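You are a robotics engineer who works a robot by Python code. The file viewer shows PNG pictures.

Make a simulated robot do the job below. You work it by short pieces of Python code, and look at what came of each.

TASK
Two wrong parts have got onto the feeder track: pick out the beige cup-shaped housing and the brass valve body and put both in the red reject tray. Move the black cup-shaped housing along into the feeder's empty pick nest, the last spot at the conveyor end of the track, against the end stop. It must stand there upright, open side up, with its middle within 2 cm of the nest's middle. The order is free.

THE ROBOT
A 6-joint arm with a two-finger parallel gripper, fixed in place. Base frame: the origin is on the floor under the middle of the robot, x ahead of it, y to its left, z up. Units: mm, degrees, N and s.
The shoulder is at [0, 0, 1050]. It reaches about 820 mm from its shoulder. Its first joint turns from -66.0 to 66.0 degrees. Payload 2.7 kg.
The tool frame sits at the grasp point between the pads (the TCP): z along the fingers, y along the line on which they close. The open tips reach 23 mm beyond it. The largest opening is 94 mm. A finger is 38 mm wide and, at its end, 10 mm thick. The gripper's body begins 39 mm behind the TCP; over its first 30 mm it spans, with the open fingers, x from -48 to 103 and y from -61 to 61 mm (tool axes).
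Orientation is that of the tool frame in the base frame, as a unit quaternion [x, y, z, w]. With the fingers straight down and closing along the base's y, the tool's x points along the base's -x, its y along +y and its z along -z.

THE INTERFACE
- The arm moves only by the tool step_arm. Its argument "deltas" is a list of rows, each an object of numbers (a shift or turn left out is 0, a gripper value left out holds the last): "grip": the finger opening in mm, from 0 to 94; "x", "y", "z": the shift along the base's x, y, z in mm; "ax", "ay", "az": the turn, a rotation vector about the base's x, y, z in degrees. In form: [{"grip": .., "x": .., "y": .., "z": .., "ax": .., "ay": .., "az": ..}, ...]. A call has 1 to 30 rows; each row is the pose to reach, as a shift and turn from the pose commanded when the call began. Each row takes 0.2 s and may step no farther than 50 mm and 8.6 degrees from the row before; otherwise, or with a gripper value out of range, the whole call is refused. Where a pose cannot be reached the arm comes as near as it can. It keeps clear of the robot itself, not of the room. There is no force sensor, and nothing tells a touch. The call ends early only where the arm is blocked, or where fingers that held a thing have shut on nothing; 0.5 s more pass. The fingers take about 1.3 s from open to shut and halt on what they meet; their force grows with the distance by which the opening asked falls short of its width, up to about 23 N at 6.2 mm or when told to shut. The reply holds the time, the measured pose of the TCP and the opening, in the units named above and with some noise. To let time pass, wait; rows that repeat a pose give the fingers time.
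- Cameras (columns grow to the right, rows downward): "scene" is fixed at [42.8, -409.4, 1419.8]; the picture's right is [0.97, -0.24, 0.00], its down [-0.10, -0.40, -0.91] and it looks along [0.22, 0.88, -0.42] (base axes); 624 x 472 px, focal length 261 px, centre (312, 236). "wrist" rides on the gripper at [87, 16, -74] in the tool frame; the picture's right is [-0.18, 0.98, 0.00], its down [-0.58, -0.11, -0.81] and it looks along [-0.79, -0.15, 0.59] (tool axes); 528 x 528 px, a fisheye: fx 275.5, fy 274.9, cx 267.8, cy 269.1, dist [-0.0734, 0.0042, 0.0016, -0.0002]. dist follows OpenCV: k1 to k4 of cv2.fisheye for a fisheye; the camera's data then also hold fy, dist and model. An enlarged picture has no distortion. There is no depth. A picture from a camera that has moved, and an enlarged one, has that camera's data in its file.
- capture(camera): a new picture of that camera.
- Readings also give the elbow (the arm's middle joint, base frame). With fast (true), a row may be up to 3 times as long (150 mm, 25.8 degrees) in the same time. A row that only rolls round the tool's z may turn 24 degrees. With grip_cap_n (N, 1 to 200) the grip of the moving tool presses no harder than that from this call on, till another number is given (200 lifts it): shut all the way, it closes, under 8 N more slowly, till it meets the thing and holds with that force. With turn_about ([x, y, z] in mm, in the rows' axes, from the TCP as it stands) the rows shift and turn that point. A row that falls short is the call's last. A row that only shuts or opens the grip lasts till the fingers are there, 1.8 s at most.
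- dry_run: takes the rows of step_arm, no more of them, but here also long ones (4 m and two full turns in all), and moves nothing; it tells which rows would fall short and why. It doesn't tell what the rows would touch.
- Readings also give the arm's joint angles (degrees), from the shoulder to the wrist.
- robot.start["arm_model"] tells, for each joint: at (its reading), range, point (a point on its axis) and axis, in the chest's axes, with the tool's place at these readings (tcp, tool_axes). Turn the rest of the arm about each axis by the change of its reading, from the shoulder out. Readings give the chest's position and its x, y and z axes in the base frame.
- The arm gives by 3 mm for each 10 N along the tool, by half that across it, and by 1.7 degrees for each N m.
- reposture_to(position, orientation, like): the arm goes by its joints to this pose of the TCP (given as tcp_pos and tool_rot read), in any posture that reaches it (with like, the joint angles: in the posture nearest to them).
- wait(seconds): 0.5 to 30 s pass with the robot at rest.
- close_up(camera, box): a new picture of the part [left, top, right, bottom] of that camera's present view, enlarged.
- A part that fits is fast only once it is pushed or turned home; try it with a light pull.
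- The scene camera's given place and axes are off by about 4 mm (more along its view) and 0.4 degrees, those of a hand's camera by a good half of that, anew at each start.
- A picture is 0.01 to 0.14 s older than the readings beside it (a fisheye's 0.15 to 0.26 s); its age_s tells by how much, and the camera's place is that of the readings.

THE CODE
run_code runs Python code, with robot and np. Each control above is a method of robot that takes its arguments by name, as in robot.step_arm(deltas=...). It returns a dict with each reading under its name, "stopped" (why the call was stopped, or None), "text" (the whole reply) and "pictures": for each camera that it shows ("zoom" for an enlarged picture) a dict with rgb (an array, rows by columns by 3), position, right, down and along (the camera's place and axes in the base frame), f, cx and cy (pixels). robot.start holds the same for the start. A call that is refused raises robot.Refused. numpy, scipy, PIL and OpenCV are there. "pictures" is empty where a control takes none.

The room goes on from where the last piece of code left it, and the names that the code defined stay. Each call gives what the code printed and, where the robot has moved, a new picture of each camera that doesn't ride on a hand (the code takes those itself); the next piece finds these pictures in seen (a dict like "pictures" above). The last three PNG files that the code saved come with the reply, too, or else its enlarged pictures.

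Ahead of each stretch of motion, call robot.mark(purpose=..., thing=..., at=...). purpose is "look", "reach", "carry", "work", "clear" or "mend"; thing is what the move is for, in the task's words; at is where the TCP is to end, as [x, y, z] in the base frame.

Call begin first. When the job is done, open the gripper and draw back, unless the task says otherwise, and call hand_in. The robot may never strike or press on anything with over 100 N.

Request:
begin()

```text
The code runs in /workdir/runs/start0.
time_s: 0.0
tcp_pos: [290.4, 36.5, 1166.0]
tool_rot: [0.0, 1.0, 0.0, 0.0]
finger_gap: 94.2
joint angles: [-16.7, -10.4, 0.0, 111.3, 0.0, 79.1, 16.7]
elbow: [-30.6, -8.4, 1371.3]
chest position: [-0.0, 0.2, 1050.6]
chest axes: [[1.0, 0.0, 0.0], [0.0, 1.0, 0.0], [0.0, 0.0, 1.0]]
at 0 s; pictures: scene
```

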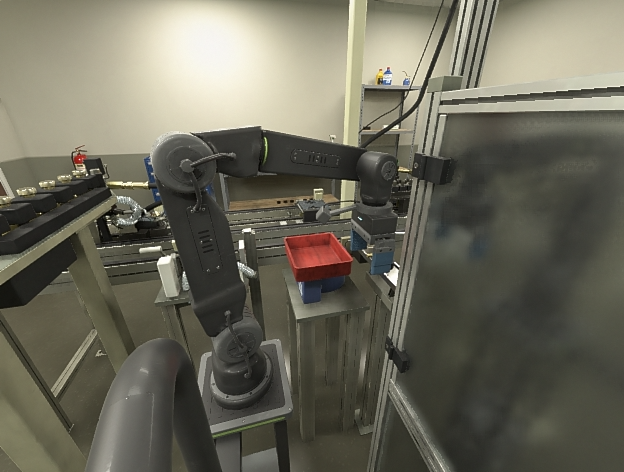

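```python
from PIL import Image
print(robot.start['text'])
print(robot.start['arm_model'])
r=robot.capture(camera='wrist')
print(r['text'])
w0=r['pictures']['wrist']
print({k:v for k,v in w0.items() if k!='rgb'})
Image.fromarray(w0['rgb']).resize((1056,1056),Image.LANCZOS).save('w0.png')
z=robot.close_up(camera='scene',box=[260,170,420,330])
print(z['text'])
sz0=z['pictures']['zoom']
Image.fromarray(sz0['rgb']).save('z0.png')
```

```text
time_s: 0.0
tcp_pos: [290.4, 36.5, 1166.0]
tool_rot: [0.0, 1.0, 0.0, 0.0]
finger_gap: 94.2
joint angles: [-16.7, -10.4, 0.0, 111.3, 0.0, 79.1, 16.7]
elbow: [-30.6, -8.4, 1371.3]
chest position: [-0.0, 0.2, 1050.6]
chest axes: [[1.0, 0.0, 0.0], [0.0, 1.0, 0.0], [0.0, 0.0, 1.0]]
{'at': [-16.67, -10.44, 0.0, 111.33, 0.0, 79.11, 16.67], 'range': [[-64.0, 64.0], [-84.0, 118.0], [0.0, 0.0], [2.0, 147.0], [-164.0, 164.0], [-115.0, 115.0], [-172.0, 172.0]], 'point': [[0.0, 0.0, -117.0], [0.0, 0.0, 0.0], [-16.7, -5.0, 94.4], [-29.0, -8.7, 319.8], [72.5, 21.7, 328.2], [291.1, 36.4, 287.1], [291.1, 36.4, 222.1]], 'axis': [[0.0, 0.0, -1.0], [-0.2868, 0.958, 0.0], [0.0, 0.0, 0.0], [-0.2868, 0.958, 0.0], [0.9408, 0.2816, -0.1888], [-0.2868, 0.958, -0.0001], [0.0002, 0.0, -1.0]], 'slides': [False, False, False, False, False, False, False], 'tcp': [291.1, 36.4, 115.1], 'tool_axes': [[-1.0, 0.0, -0.0002], [0.0, 1.0, 0.0], [0.0002, 0.0, -1.0]]}
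taken
{'position': array([ 204.6,   53.5, 1238.1]), 'right': array([ 0.1845,  0.9828, -0.001 ]), 'down': array([ 0.5823, -0.1085,  0.8057]), 'along': array([ 0.7918, -0.1493, -0.5923]), 'f': 275.5, 'cx': 267.8, 'cy': 269.1, 'fy': 274.9, 'dist': array([-0.0734,  0.0042,  0.0016, -0.0002]), 'model': 'fisheye', 'age_s': 0.185}
2.95 times; it has an f, cx and cy of its own
at 0 s; pictures: w0.png, z0.png
```

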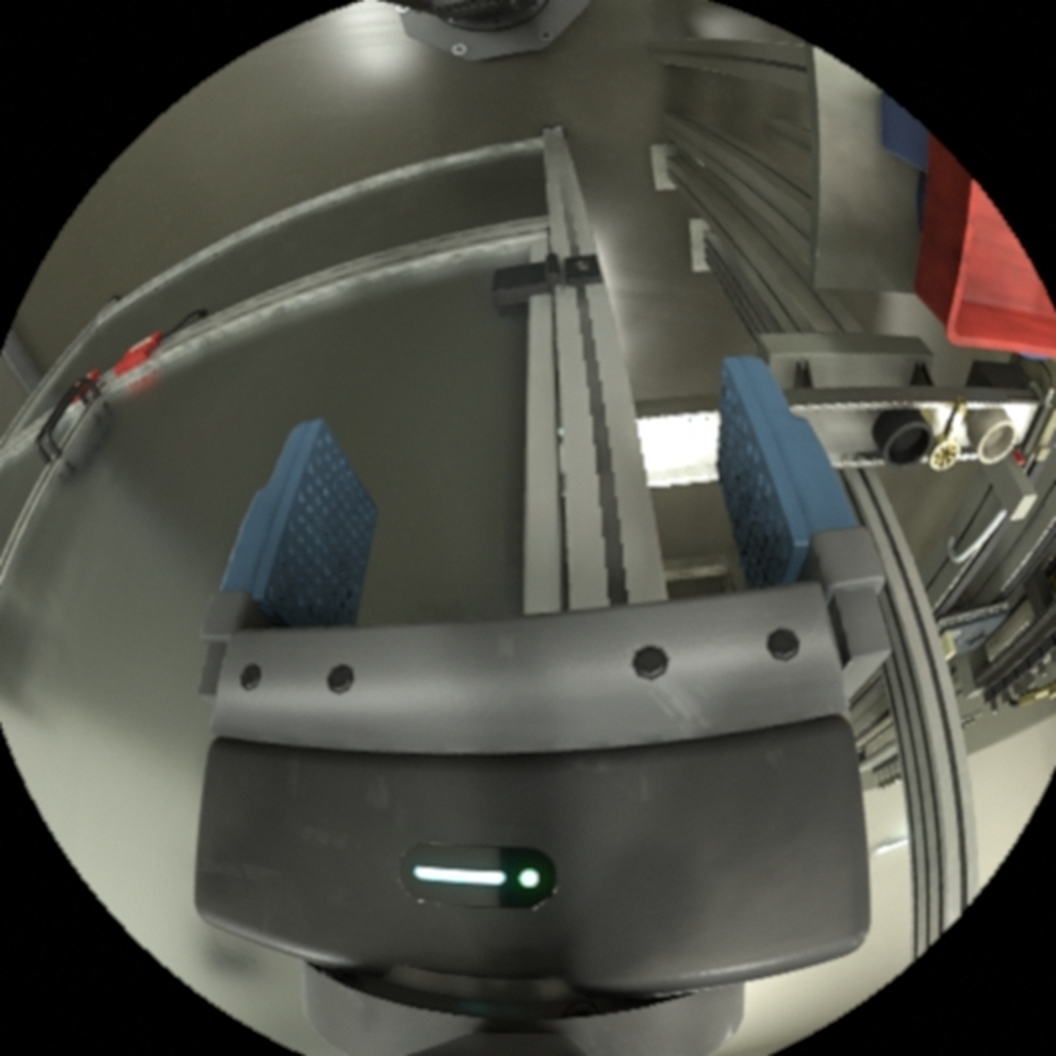

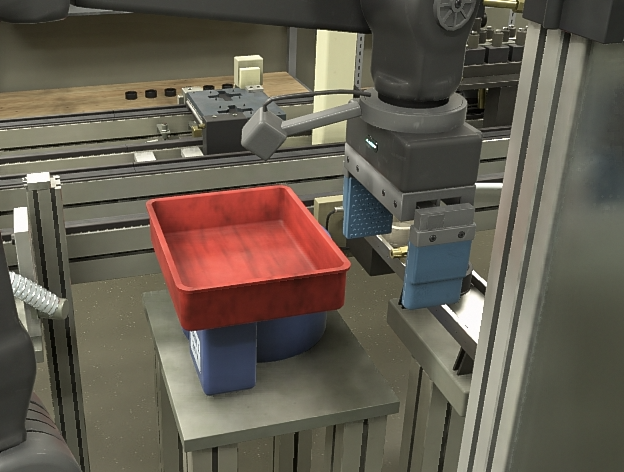

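```python
z=robot.close_up(camera='wrist',box=[408,160,528,280]); wz0=z['pictures']['zoom']; print(z['text'],{k:v for k,v in wz0.items() if k!='rgb'}, wz0['rgb'].shape)
Image.fromarray(wz0['rgb']).resize((1056,1056),Image.LANCZOS).save('a.png')
z=robot.close_up(camera='scene',box=[335,215,415,305]); sz1=z['pictures']['zoom']; print(z['text'],{k:v for k,v in sz1.items() if k!='rgb'}, sz1['rgb'].shape)
im=Image.fromarray(sz1['rgb']); im.resize((im.width*2,im.height*2),Image.LANCZOS).save('b.png')
s0=robot.start['pictures']['scene']
Image.fromarray(s0['rgb']).resize((1248,944),Image.LANCZOS).save('c.png')
print({k:v for k,v in s0.items() if k!='rgb'})
```

```text
1.46 times; it has an f, cx and cy of its own {'position': array([ 204.6,   53.5, 1238.1]), 'right': array([ 0.1845,  0.9828, -0.001 ]), 'down': array([ 0.5823, -0.1085,  0.8057]), 'along': array([ 0.7918, -0.1493, -0.5923]), 'f': 401.4, 'cx': -229.6, 'cy': 409.4, 'age_s': 0.185} (528, 528, 3)
5.25 times; it has an f, cx and cy of its own {'position': array([  42.8, -409.4, 1419.8]), 'right': array([ 0.9698, -0.2438,  0.    ]), 'down': array([-0.1013, -0.4029, -0.9096]), 'along': array([ 0.2218,  0.8822, -0.4154]), 'f': 1369.1, 'cx': -18.4, 'cy': 110.1, 'age_s': 0.03} (472, 624, 3)
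{'position': array([  42.8, -409.4, 1419.8]), 'right': array([ 0.9698, -0.2438,  0.    ]), 'down': array([-0.1013, -0.4029, -0.9096]), 'along': array([ 0.2218,  0.8822, -0.4154]), 'f': 261.0, 'cx': 312.0, 'cy': 236.0, 'age_s': 0.03}
at 0 s; pictures: a.png, b.png, c.png
```

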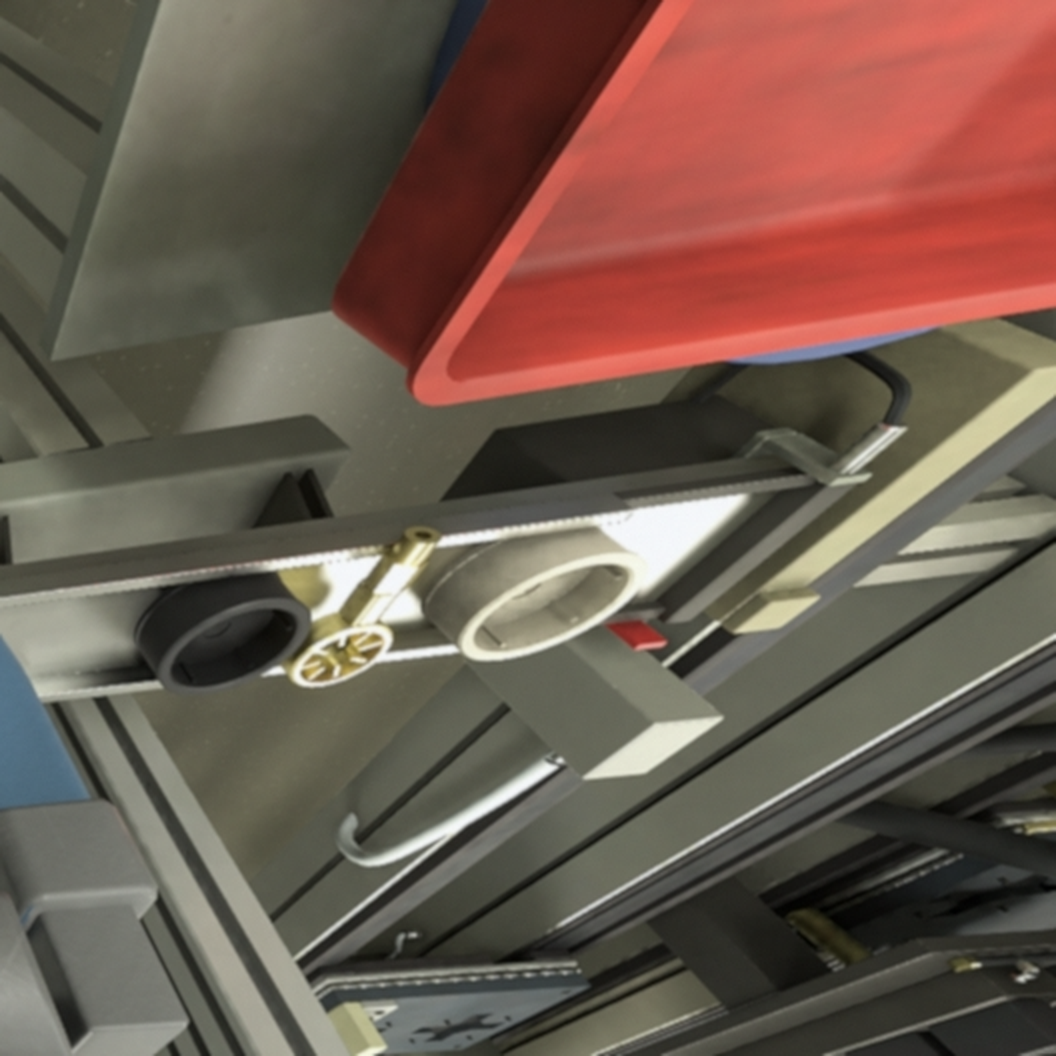

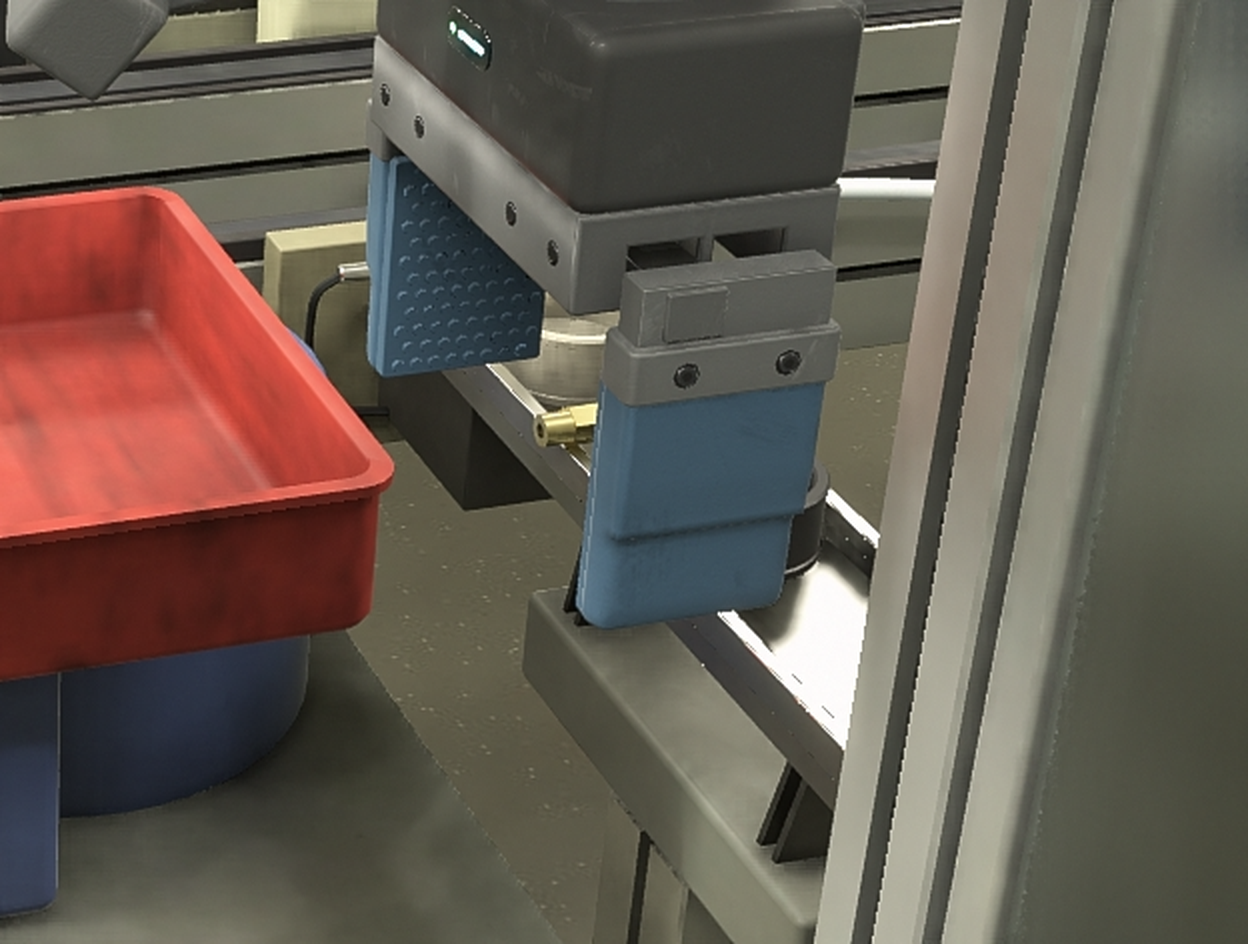

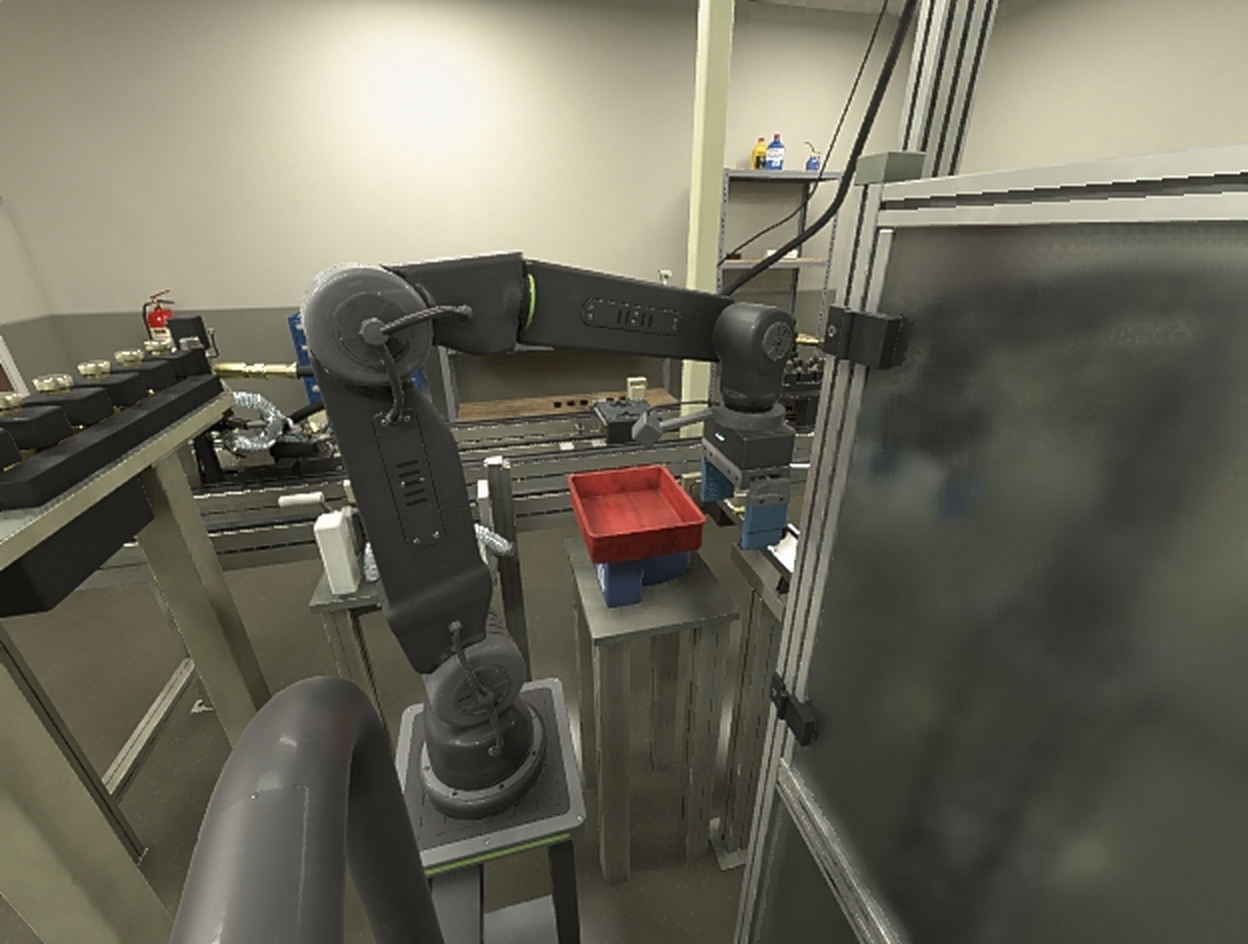

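```python
import cv2
from scipy.spatial.transform import Rotation as Rot
np.set_printoptions(precision=1,suppress=True)
def ray(p,u,v):
    if p.get('model')=='fisheye':
        K=np.array([[p['f'],0,p['cx']],[0,p['fy'],p['cy']],[0,0,1.]])
        xd=(u-p['cx'])/p['f']; yd=(v-p['cy'])/p['fy']; rd=np.hypot(xd,yd); th=rd; k=p['dist']
        for _ in range(30): th=rd/(1+k[0]*th**2+k[1]*th**4+k[2]*th**6+k[3]*th**8)
        c=np.array([np.sin(th)*xd/rd,np.sin(th)*yd/rd,np.cos(th)])
    else:
        c=np.array([(u-p['cx'])/p['f'],(v-p['cy'])/p['f'],1.])
    d=c[0]*np.array(p['right'])+c[1]*np.array(p['down'])+c[2]*np.array(p['along'])
    return np.array(p['position'],float),d/np.linalg.norm(d)
def proj(p,X):
    X=np.atleast_2d(np.array(X,float))-p['position']
    x,y,z=X@p['right'],X@p['down'],X@p['along']
    if p.get('model')=='fisheye':
        r=np.hypot(x,y); th=np.arctan2(r,z); k=p['dist']
        rd=th*(1+k[0]*th**2+k[1]*th**4+k[2]*th**6+k[3]*th**8)
        return np.c_[p['cx']+p['f']*rd*x/r,p['cy']+p['fy']*rd*y/r]
    return np.c_[p['cx']+p['f']*x/z,p['cy']+p['f']*y/z]
def tri(*rays):
    A=np.zeros((3,3));b=np.zeros(3)
    for o,d in rays:
        M=np.eye(3)-np.outer(d,d);A+=M;b+=M@o
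    X=np.linalg.solve(A,b)
    return X,[round(float(np.linalg.norm(np.cross(X-o,d))),1) for o,d in rays]
def onz(r,z):
    o,d=r; return o+d*(z-o[2])/d[2]
print('valve tip',tri(ray(wz0,423/2,538/2),ray(sz1,541/2,431/2)))
print('tray corner',tri(ray(wz0,415/2,395/2),ray(sz1,390/2,475/2)))
print('tray bottom corner',tri(ray(wz0,335/2,305/2),ray(sz1,367/2,622/2)))
print('sensor cable',tri(ray(wz0,895/2,428/2),ray(sz1,341/2,272/2)))
print('block corner',tri(ray(wz0,497/2,432/2),ray(sz1,473/2,410/2)))
print('base corner',tri(ray(wz0,347/2,447/2),ray(sz1,532/2,594/2)))
print('hinge low',tri(ray(w0,583/2,267/2),ray(s0,778/2,692/2)))
for uv in [(148,202),(286,186),(350,266),(180,294)]:
    print(onz(ray(sz0,*uv),1110))
```

```text
valve tip (array([448.3, 357. , 959.2]), [6.2, 6.2])
tray corner (array([363.4, 288.8, 990.1]), [6.7, 6.7])
tray bottom corner (array([367.6, 305.8, 923.1]), [7.0, 7.0])
sensor cable (array([413.1, 459.8, 977. ]), [6.5, 6.5])
block corner (array([409.9, 349.4, 969.2]), [4.1, 4.1])
base corner (array([471.1, 394.1, 864.5]), [5.6, 5.6])
hinge low (array([386.1,  56.1, 840.7]), [5.2, 5.2])
[ 129.3  251.2 1110. ]
[ 267.8  255.  1110. ]
[ 268.7   90.8 1110. ]
[ 128.    82.6 1110. ]
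at 0 s; pictures: none, as the robot has not moved
```

```python
def az(r): return np.degrees(np.arctan2(r[1][1],r[1][0]))
for uv in [(525,610),(527,400),(668,600),(632,400),(600,290),(563,610),(860,475),(880,600),(915,900),(975,900),(940,600)]:
    r=ray(w0,uv[0]/2,uv[1]/2); print('w',uv,round(az(r),1),r[1].round(2)*100)
for uv in [(860,190),(825,380),(790,590),(740,900),(890,240),(850,480),(905,130),(965,130),(722,265),(830,210),(915,10)]:
    r=ray(s0,uv[0]/2,uv[1]/2); print('s',uv,round(az(r),1),r[1].round(2)*100)
z=robot.close_up(camera='wrist',box=[450,190,500,240]); wz1=z['pictures']['zoom']; print(z['text'])
Image.fromarray(wz1['rgb']).resize((1056,1056),Image.LANCZOS).save('a.png')
z=robot.close_up(camera='wrist',box=[476,186,528,238]); wz2=z['pictures']['zoom']; print(z['text'])
Image.fromarray(wz2['rgb']).resize((1056,1056),Image.LANCZOS).save('b.png')
z=robot.close_up(camera='scene',box=[300,0,540,240]); sz2=z['pictures']['zoom']
im=Image.fromarray(sz2['rgb']); im.resize((im.width*2,im.height*2),Image.LANCZOS).save('c.png')
```

```text
w (525, 610) -11.9 [ 86. -18. -48.]
w (527, 400) -12.1 [ 62. -13. -77.]
w (668, 600) 5.1 [ 87.   8. -48.]
w (632, 400) 4.9 [ 64.   6. -77.]
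w (600, 290) 3.4 [ 47.   3. -88.]
w (563, 610) -7.4 [ 87. -11. -48.]
w (860, 475) 33.1 [ 69.  45. -57.]
w (880, 600) 29.8 [ 80.  46. -38.]
w (915, 900) 28.2 [87. 47. 17.]
w (975, 900) 34.9 [80. 56. 21.]
w (940, 600) 36.7 [ 75.  56. -34.]
s (860, 190) 54.2 [58. 81.  6.]
s (825, 380) 54.5 [ 56.  79. -23.]
s (790, 590) 54.6 [ 47.  66. -58.]
s (740, 900) 54.6 [ 27.  38. -89.]
s (890, 240) 50.9 [63. 78. -1.]
s (850, 480) 50.3 [ 59.  71. -39.]
s (905, 130) 51.4 [62. 77. 14.]
s (965, 130) 47.0 [68. 72. 13.]
s (722, 265) 66.0 [41. 91. -5.]
s (830, 210) 56.4 [55. 83.  3.]
s (915, 10) 52.3 [59. 76. 27.]
3.83 times; it has an f, cx and cy of its own
2.59 times; it has an f, cx and cy of its own
at 0 s; pictures: a.png, b.png, c.png
```

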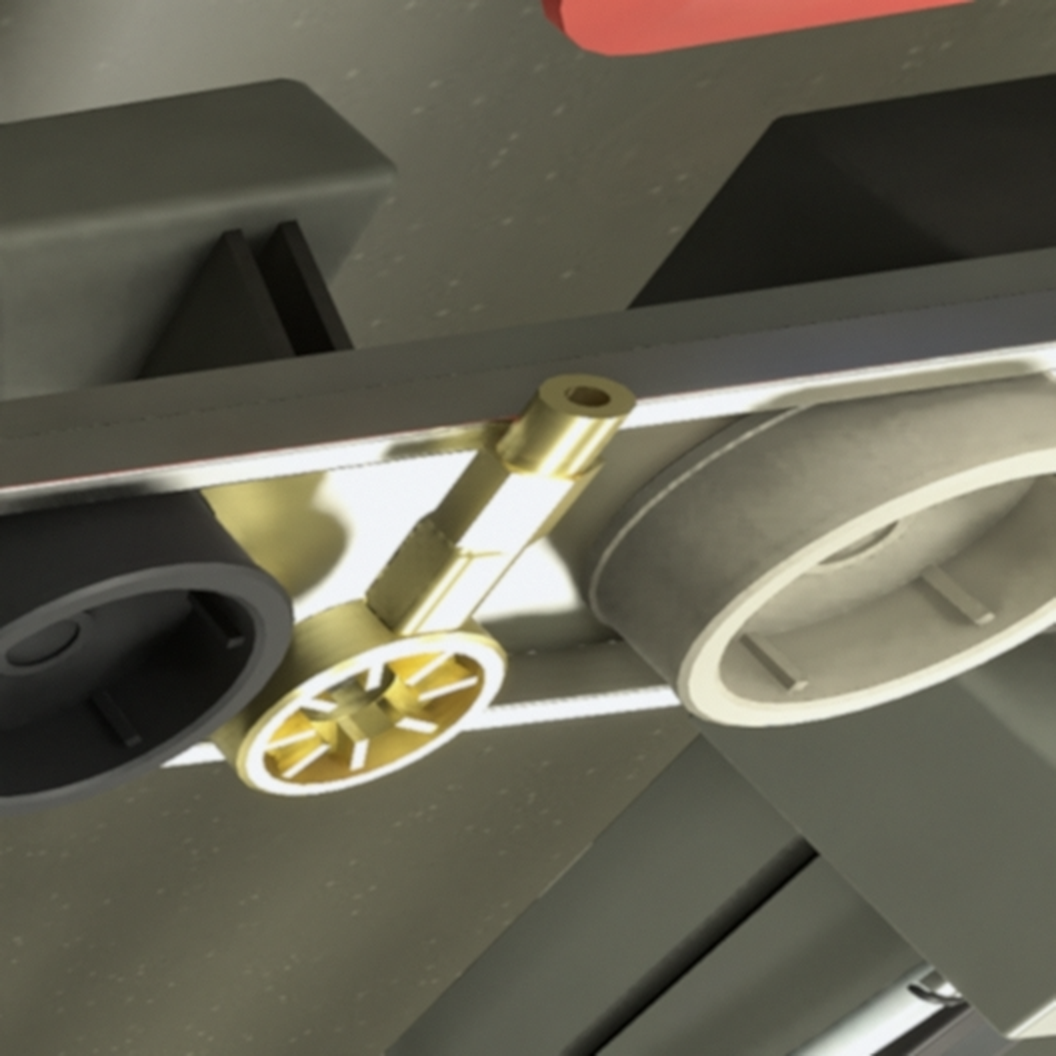

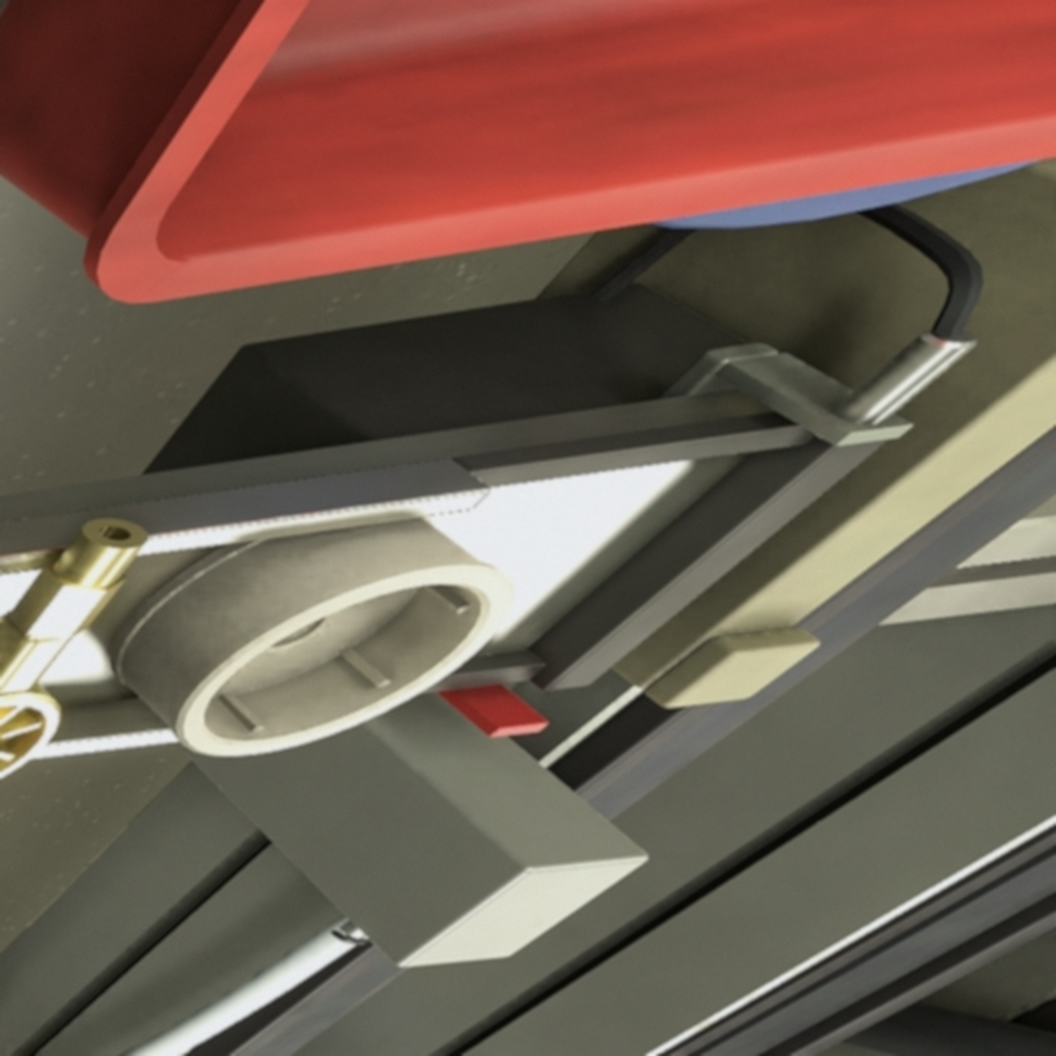

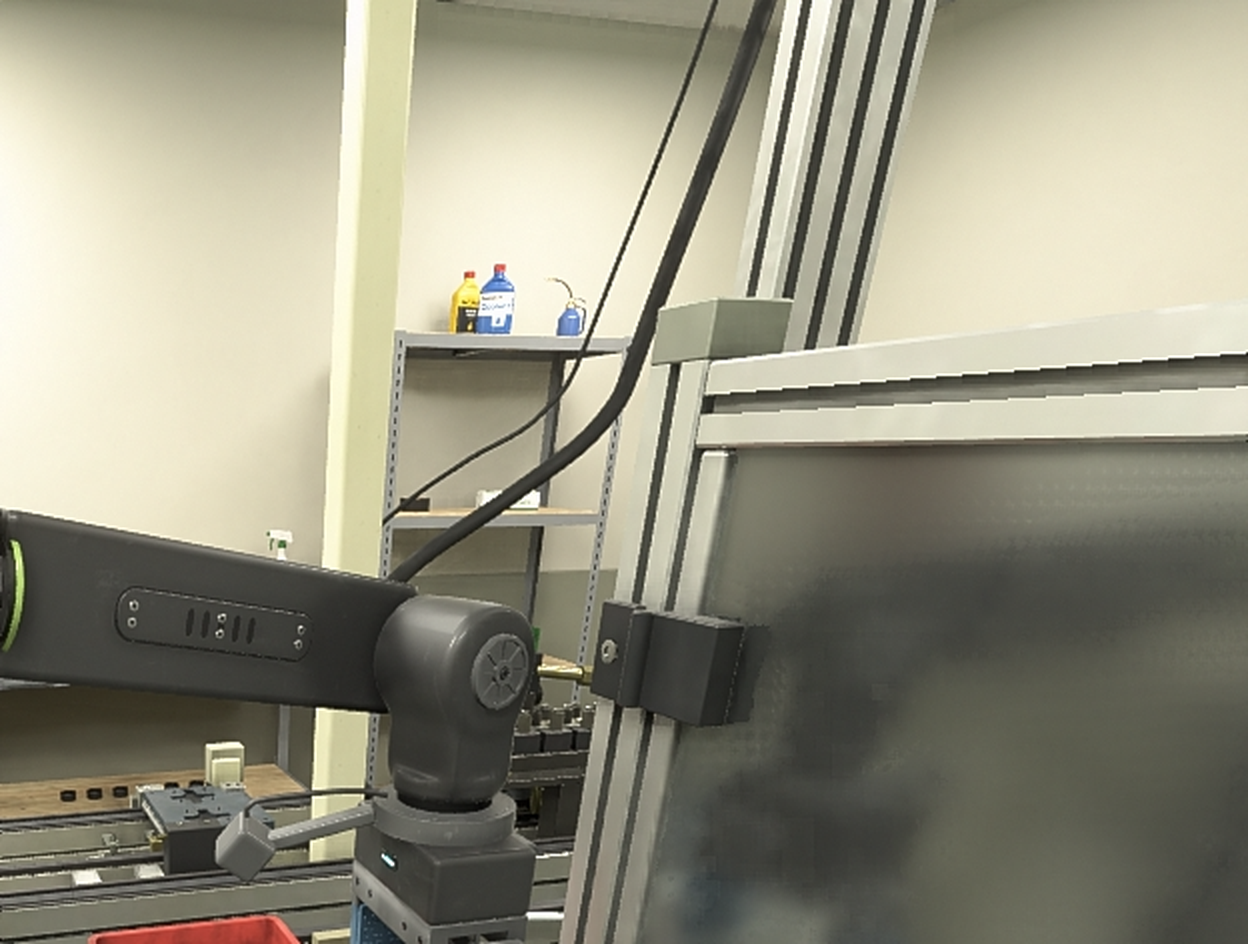

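```python
from scipy.interpolate import BSpline
cmd={'p':np.array([290.8,36.5,1165.7]),'R':Rot.from_quat([0,1,0,0])}
R0=Rot.from_quat([0,1,0,0])
def yawR(a): return Rot.from_euler('z',a,degrees=True)*R0
def plan(ctrl,R=None,grip=None,vmax=40,acc=14,gspan=(0,0.7),rspan=(0,1),g0=None,dec=None):
    P=np.array([cmd['p']]+[np.array(c,float) for c in ctrl]); n=len(P); k=min(2,n-1)
    t=np.r_[[0]*k,np.linspace(0,1,n-k+1),[1]*k]
    C=BSpline(t,P,k)(np.linspace(0,1,2000)); s=np.r_[0,np.cumsum(np.linalg.norm(np.diff(C,axis=0),axis=1))]; L=s[-1]
    dec=dec or acc
    v=np.minimum(vmax,np.minimum(np.sqrt(2*acc*s+1e-2),np.sqrt(2*dec*(L-s)+1e-2)))
    T=np.r_[0,np.cumsum(np.diff(s)/((v[1:]+v[:-1])/2))]
    rv=np.zeros(3) if R is None else (R*cmd['R'].inv()).as_rotvec(degrees=True)
    N=int(max(np.ceil(T[-1]),np.ceil(1.5*np.linalg.norm(rv)/8.2/(rspan[1]-rspan[0])),1))
    rows=[]
    for i in range(1,N+1):
        p=np.array([np.interp(T[-1]*i/N,T,C[:,j]) for j in range(3)])-cmd['p']
        u=np.clip((i/N-rspan[0])/(rspan[1]-rspan[0]),0,1); u=u*u*(3-2*u); a=rv*u
        row=dict(x=float(p[0]),y=float(p[1]),z=float(p[2]),ax=float(a[0]),ay=float(a[1]),az=float(a[2]))
        if grip is not None and i/N>=gspan[0]: row['grip']=float(grip)
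        rows.append(row)
    return rows
def run(rows,**kw):
    r=robot.step_arm(deltas=rows,**kw); l=rows[-1]
    cmd['p']=cmd['p']+np.array([l.get(k,0) for k in 'xyz']); cmd['R']=Rot.from_rotvec([l.get(k,0) for k in('ax','ay','az')],degrees=True)*cmd['R']
    print(len(rows),'rows; stopped',r['stopped'],'tcp',r['tcp_pos'],'cmd',cmd['p'],'rot',r['tool_rot'],'gap',r['finger_gap'],'t',r['time_s'])
    return r
def save(p,name,s=2):
    im=Image.fromarray(p['rgb']); im.resize((int(im.width*s),int(im.height*s)),Image.LANCZOS).save(name)
def zoom(cam,box): return robot.close_up(camera=cam,box=[int(b) for b in box])['pictures']['zoom']
def cap(cam): return robot.capture(camera=cam)['pictures'][cam]
rows=plan([[295,250,1160],[425,365,1095]])
print(robot.dry_run(deltas=rows)['text'])
robot.mark(purpose='reach',thing='beige cup-shaped housing',at=[425,365,1095])
r=run(rows); print(r['text'])
w1=cap('wrist'); save(w1,'a.png')
sz3=zoom('scene',[335,215,415,305]); save(sz3,'b.png')
```

```text
every row is in reach
13 rows; stopped None tcp [426.6, 365.5, 1095.9] cmd [ 425.  365. 1095.] rot [0.0, 1.0, -0.001, 0.0] gap 94.2 t 3.0
time_s: 3.0
tcp_pos: [426.6, 365.5, 1095.9]
tool_rot: [0.0, 1.0, -0.001, 0.0]
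finger_gap: 94.2
joint angles: [-45.5, 42.7, 0.0, 52.2, 0.0, 85.2, 45.5]
elbow: [166.4, 173.7, 1264.2]
joints allow a turn about the tool's z of: [120.0, -210.0]
chest position: [-0.0, 0.2, 1050.6]
chest axes: [[1.0, 0.0, 0.0], [0.0, 1.0, 0.0], [0.0, 0.0, 1.0]]
at 3 s; pictures: scene, a.png, b.png
```

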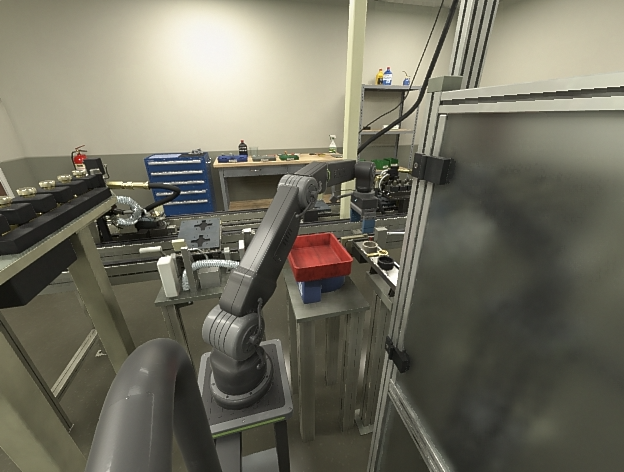

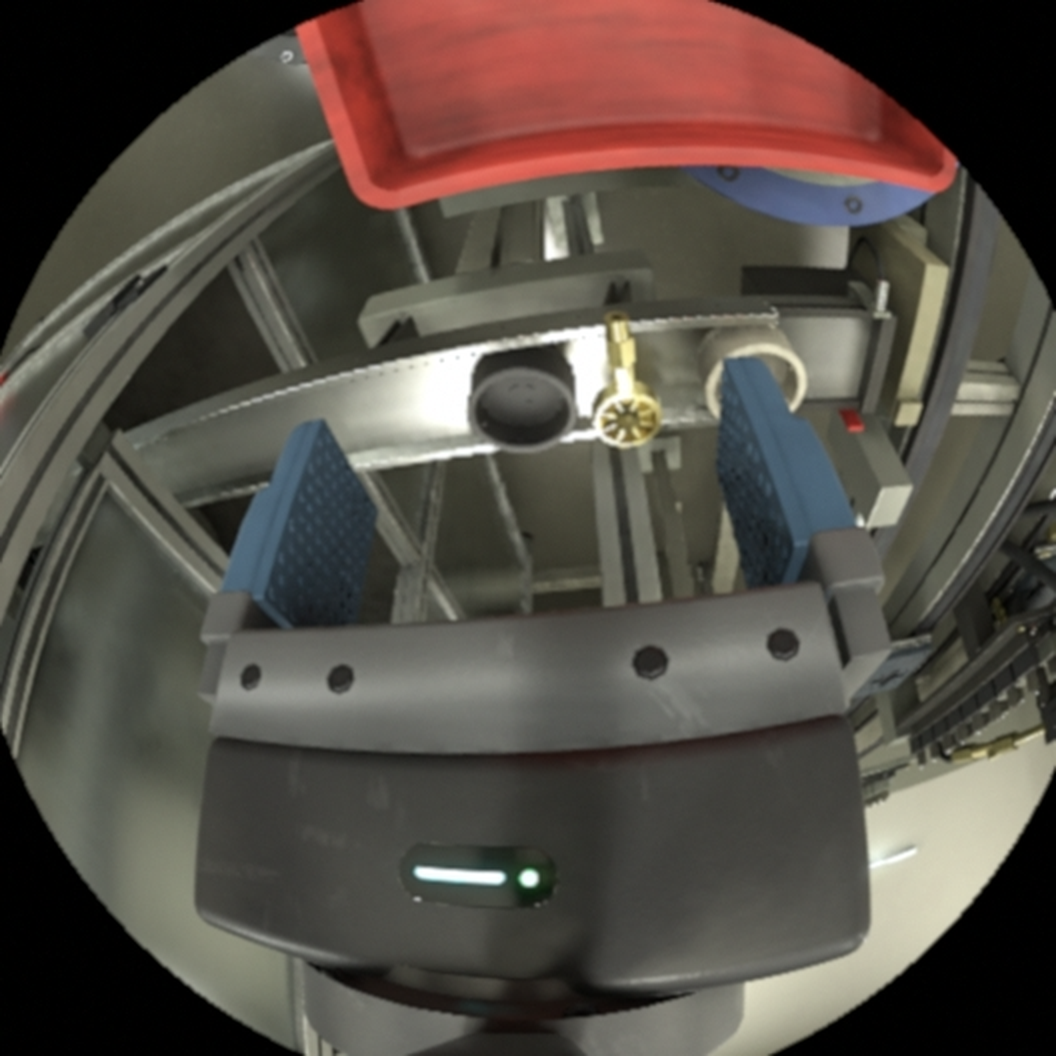

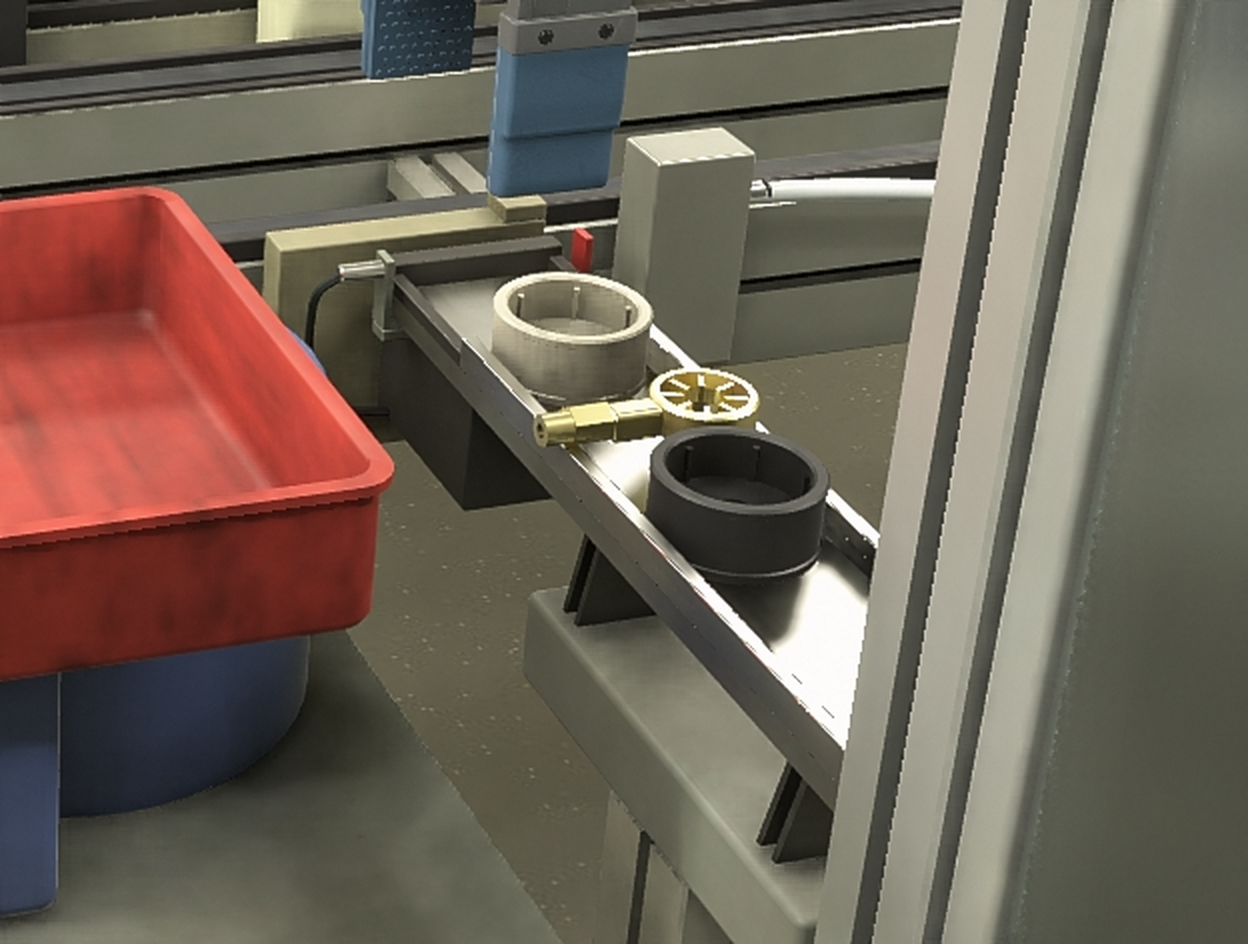

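```python
w1a=zoom('wrist',[225,140,345,240]); save(w1a,'a.png')
w1b=zoom('wrist',[340,130,480,270]); save(w1b,'b.png')
sz4=zoom('scene',[350,222,408,274]); save(sz4,'c.png')
print({k:v for k,v in w1a.items() if k!='rgb'})
```

```text
{'position': array([ 339.2,  381.1, 1169.1]), 'right': array([ 0.2,  1. , -0. ]), 'down': array([ 0.6, -0.1,  0.8]), 'along': array([ 0.8, -0.2, -0.6]), 'f': 1069.6, 'cx': 184.8, 'cy': 608.4, 'age_s': 0.199}
at 3 s; pictures: a.png, b.png, c.png
```

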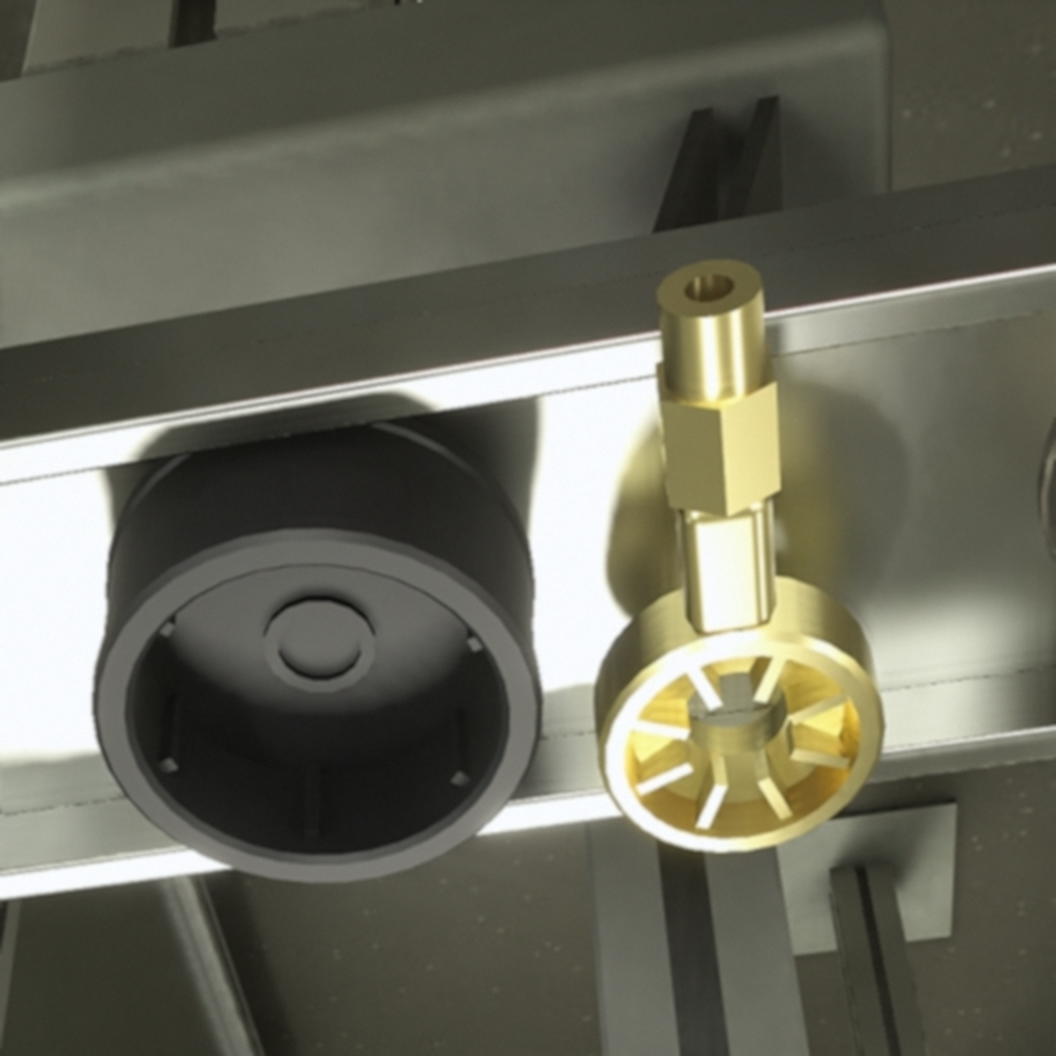

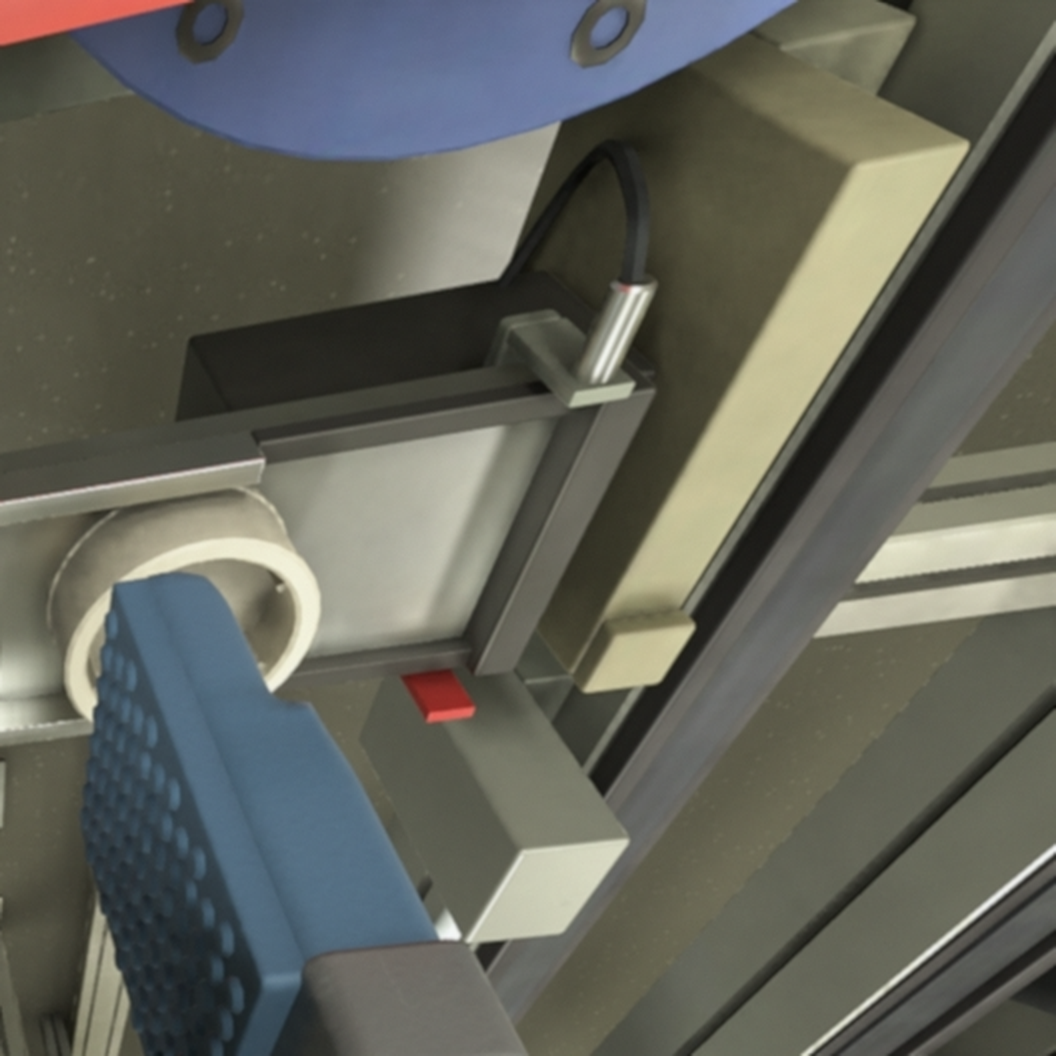

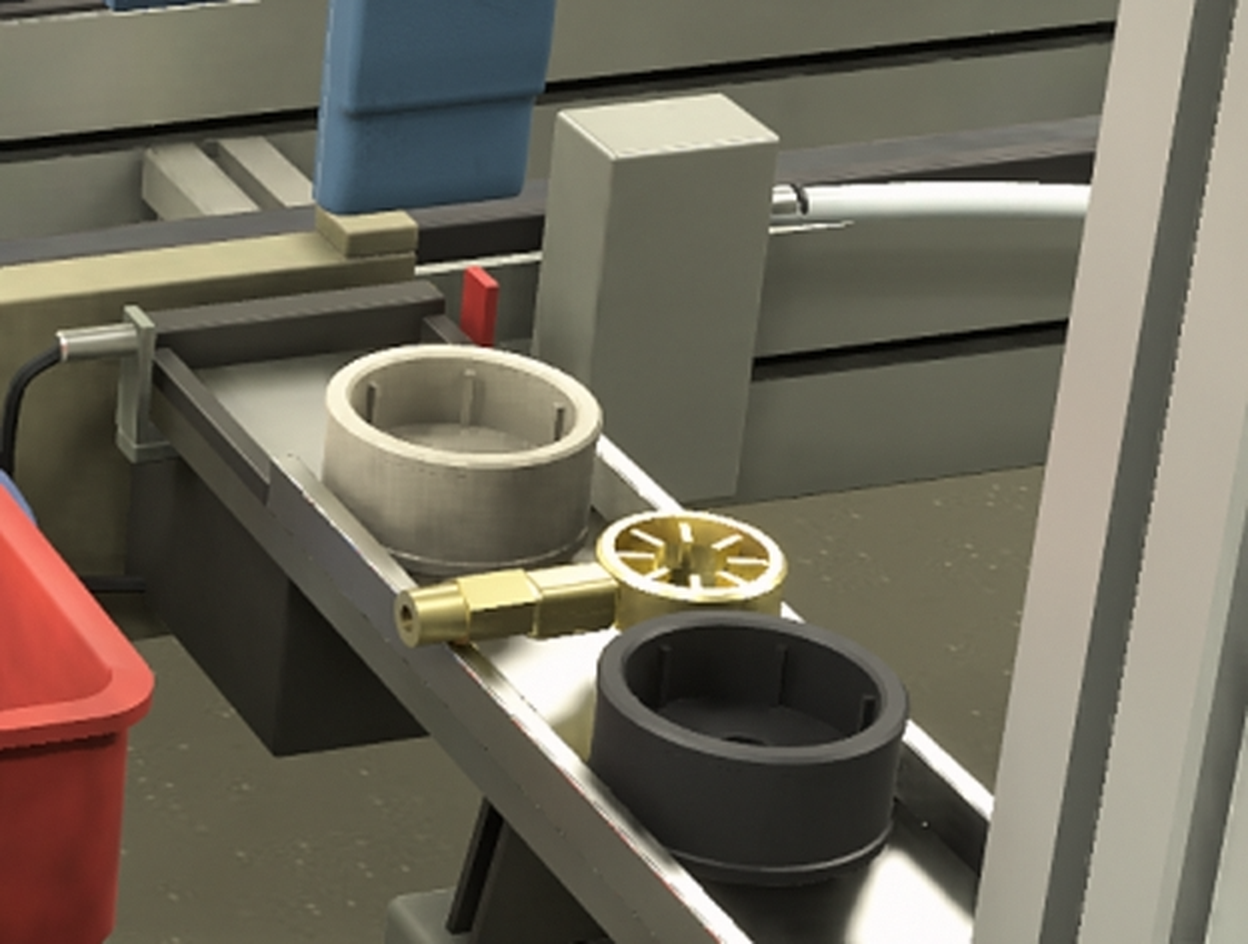

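```python
from scipy.optimize import least_squares
def iswrist(p): return np.linalg.norm(np.array(p['position'])-s0['position'])>1
def corr(p,c=None):
    c=CAL if c is None else c
    e=c[:6] if iswrist(p) else c[6:12]
    M=np.c_[p['right'],p['down'],p['along']]; M2=M@Rot.from_rotvec(e[3:],degrees=True).as_matrix()
    q=dict(p); q['position']=np.array(p['position'])+M@e[:3]; q['right'],q['down'],q['along']=M2.T
    return q
obs={
'vtip':[(wz1,587,396),(w1a,709,288),(sz4,405,618)],
'b--':[(wz2,528,868),(w1b,523,851),(sz4,614,158)],
'b-+':[(wz2,647,857),(w1b,628,839),(sz4,558,111)],
'b+-':[(wz2,401,965),(w1b,467,942),(sz4,779,140)],
'b++':[(wz2,505,957),(w1b,562,932),(sz4,722,94)],
'sens':[(wz2,950,341),(w1b,634,285),(sz4,62,345)],
'tan':[(wz0,1035,368),(w1b,856,166),(sz3,277,252)],
'flag':[(wz2,521,730),(w1b,451,714),(sz4,481,276)],
'dark':[(wz2,243,347),(w1b,191,338),(sz4,277,755)],
'sp1':[(wz1,232,231),(w1a,702,109),(sz3,580,625)],
'sp2':[(wz1,288,222),(w1a,768,98),(sz3,568,611)],
'vring':[(wz1,372,714),(w1a,742,746),(sz4,692,555)],
}
known=[(sz1,462,367,[290.8,36.5+47,1165.8-23]),(sz3,422,75,[426.3,365.3+47,1095.8-23])]
def BA(obs):
    names=list(obs)
    X0=np.array([tri(*[ray(p,u/2,v/2) for p,u,v in obs[n]])[0] for n in names])
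    def res(x):
        c=x[:12];X=x[12:].reshape(-1,3);o=list(c/np.array([2.3,2.3,3,.25,.25,.25,4,4,7,.4,.4,.4]))
        for n,Xi in zip(names,X):
            for p,u,v in obs[n]:
                a,d=ray(corr(p,c),u/2,v/2); o+=list(np.cross(Xi-a,d)/0.7)
        for p,u,v,Xi in known:
            a,d=ray(corr(p,c),u/2,v/2); o+=list(np.cross(np.array(Xi)-a,d)/1.0)
        return np.array(o)
    s=least_squares(res,np.r_[np.zeros(12),X0.ravel()])
    cov=np.linalg.inv(s.jac.T@s.jac); print('sd',np.sqrt(np.diag(cov))[12:15], 'cost',s.cost)
    return s.x[:12]
CAL=BA(obs); print(np.round(CAL,2).tolist())
def R2(p,u,v): return ray(corr(p),u/2,v/2)
for n in obs: print(n,tri(*[R2(*o) for o in obs[n]]))
for p,u,v,X in known: print(proj(corr(p),X)*2,u,v)
```

```text
sd [1.6 2.1 1.6] cost 12.025548998680483
[0.78, -2.05, -4.58, -0.14, 0.08, 0.36, 3.49, -1.9, 1.5, 0.18, 0.56, 0.24]
vtip (array([478.7, 396.9, 933.5]), [0.4, 0.1, 0.4])
b-- (array([626. , 587.1, 945.3]), [0.3, 0.2, 0.1])
b-+ (array([625. , 615.6, 946.7]), [0.2, 0.0, 0.2])
b+- (array([672.4, 586.7, 946.1]), [0.5, 0.6, 0.5])
b++ (array([673.1, 616.7, 946.4]), [0.3, 0.1, 0.3])
sens (array([463., 553., 928.]), [0.1, 0.0, 0.1])
tan (array([449.4, 588.6, 923.1]), [0.3, 1.0, 1.1])
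flag (array([573.5, 553. , 933.7]), [0.2, 0.1, 0.3])
dark (array([499.9, 493.9, 841.5]), [0.2, 0.1, 0.2])
sp1 (array([506.5, 403.3, 840.3]), [0.3, 0.4, 0.7])
sp2 (array([506.4, 413.3, 840.5]), [0.4, 0.2, 0.6])
vring (array([544.9, 396.9, 939.6]), [0.2, 0.0, 0.2])
[[466.3 363.3]] 462 367
[[418.   76.7]] 422 75
at 3 s; pictures: none, as the robot has not moved
```

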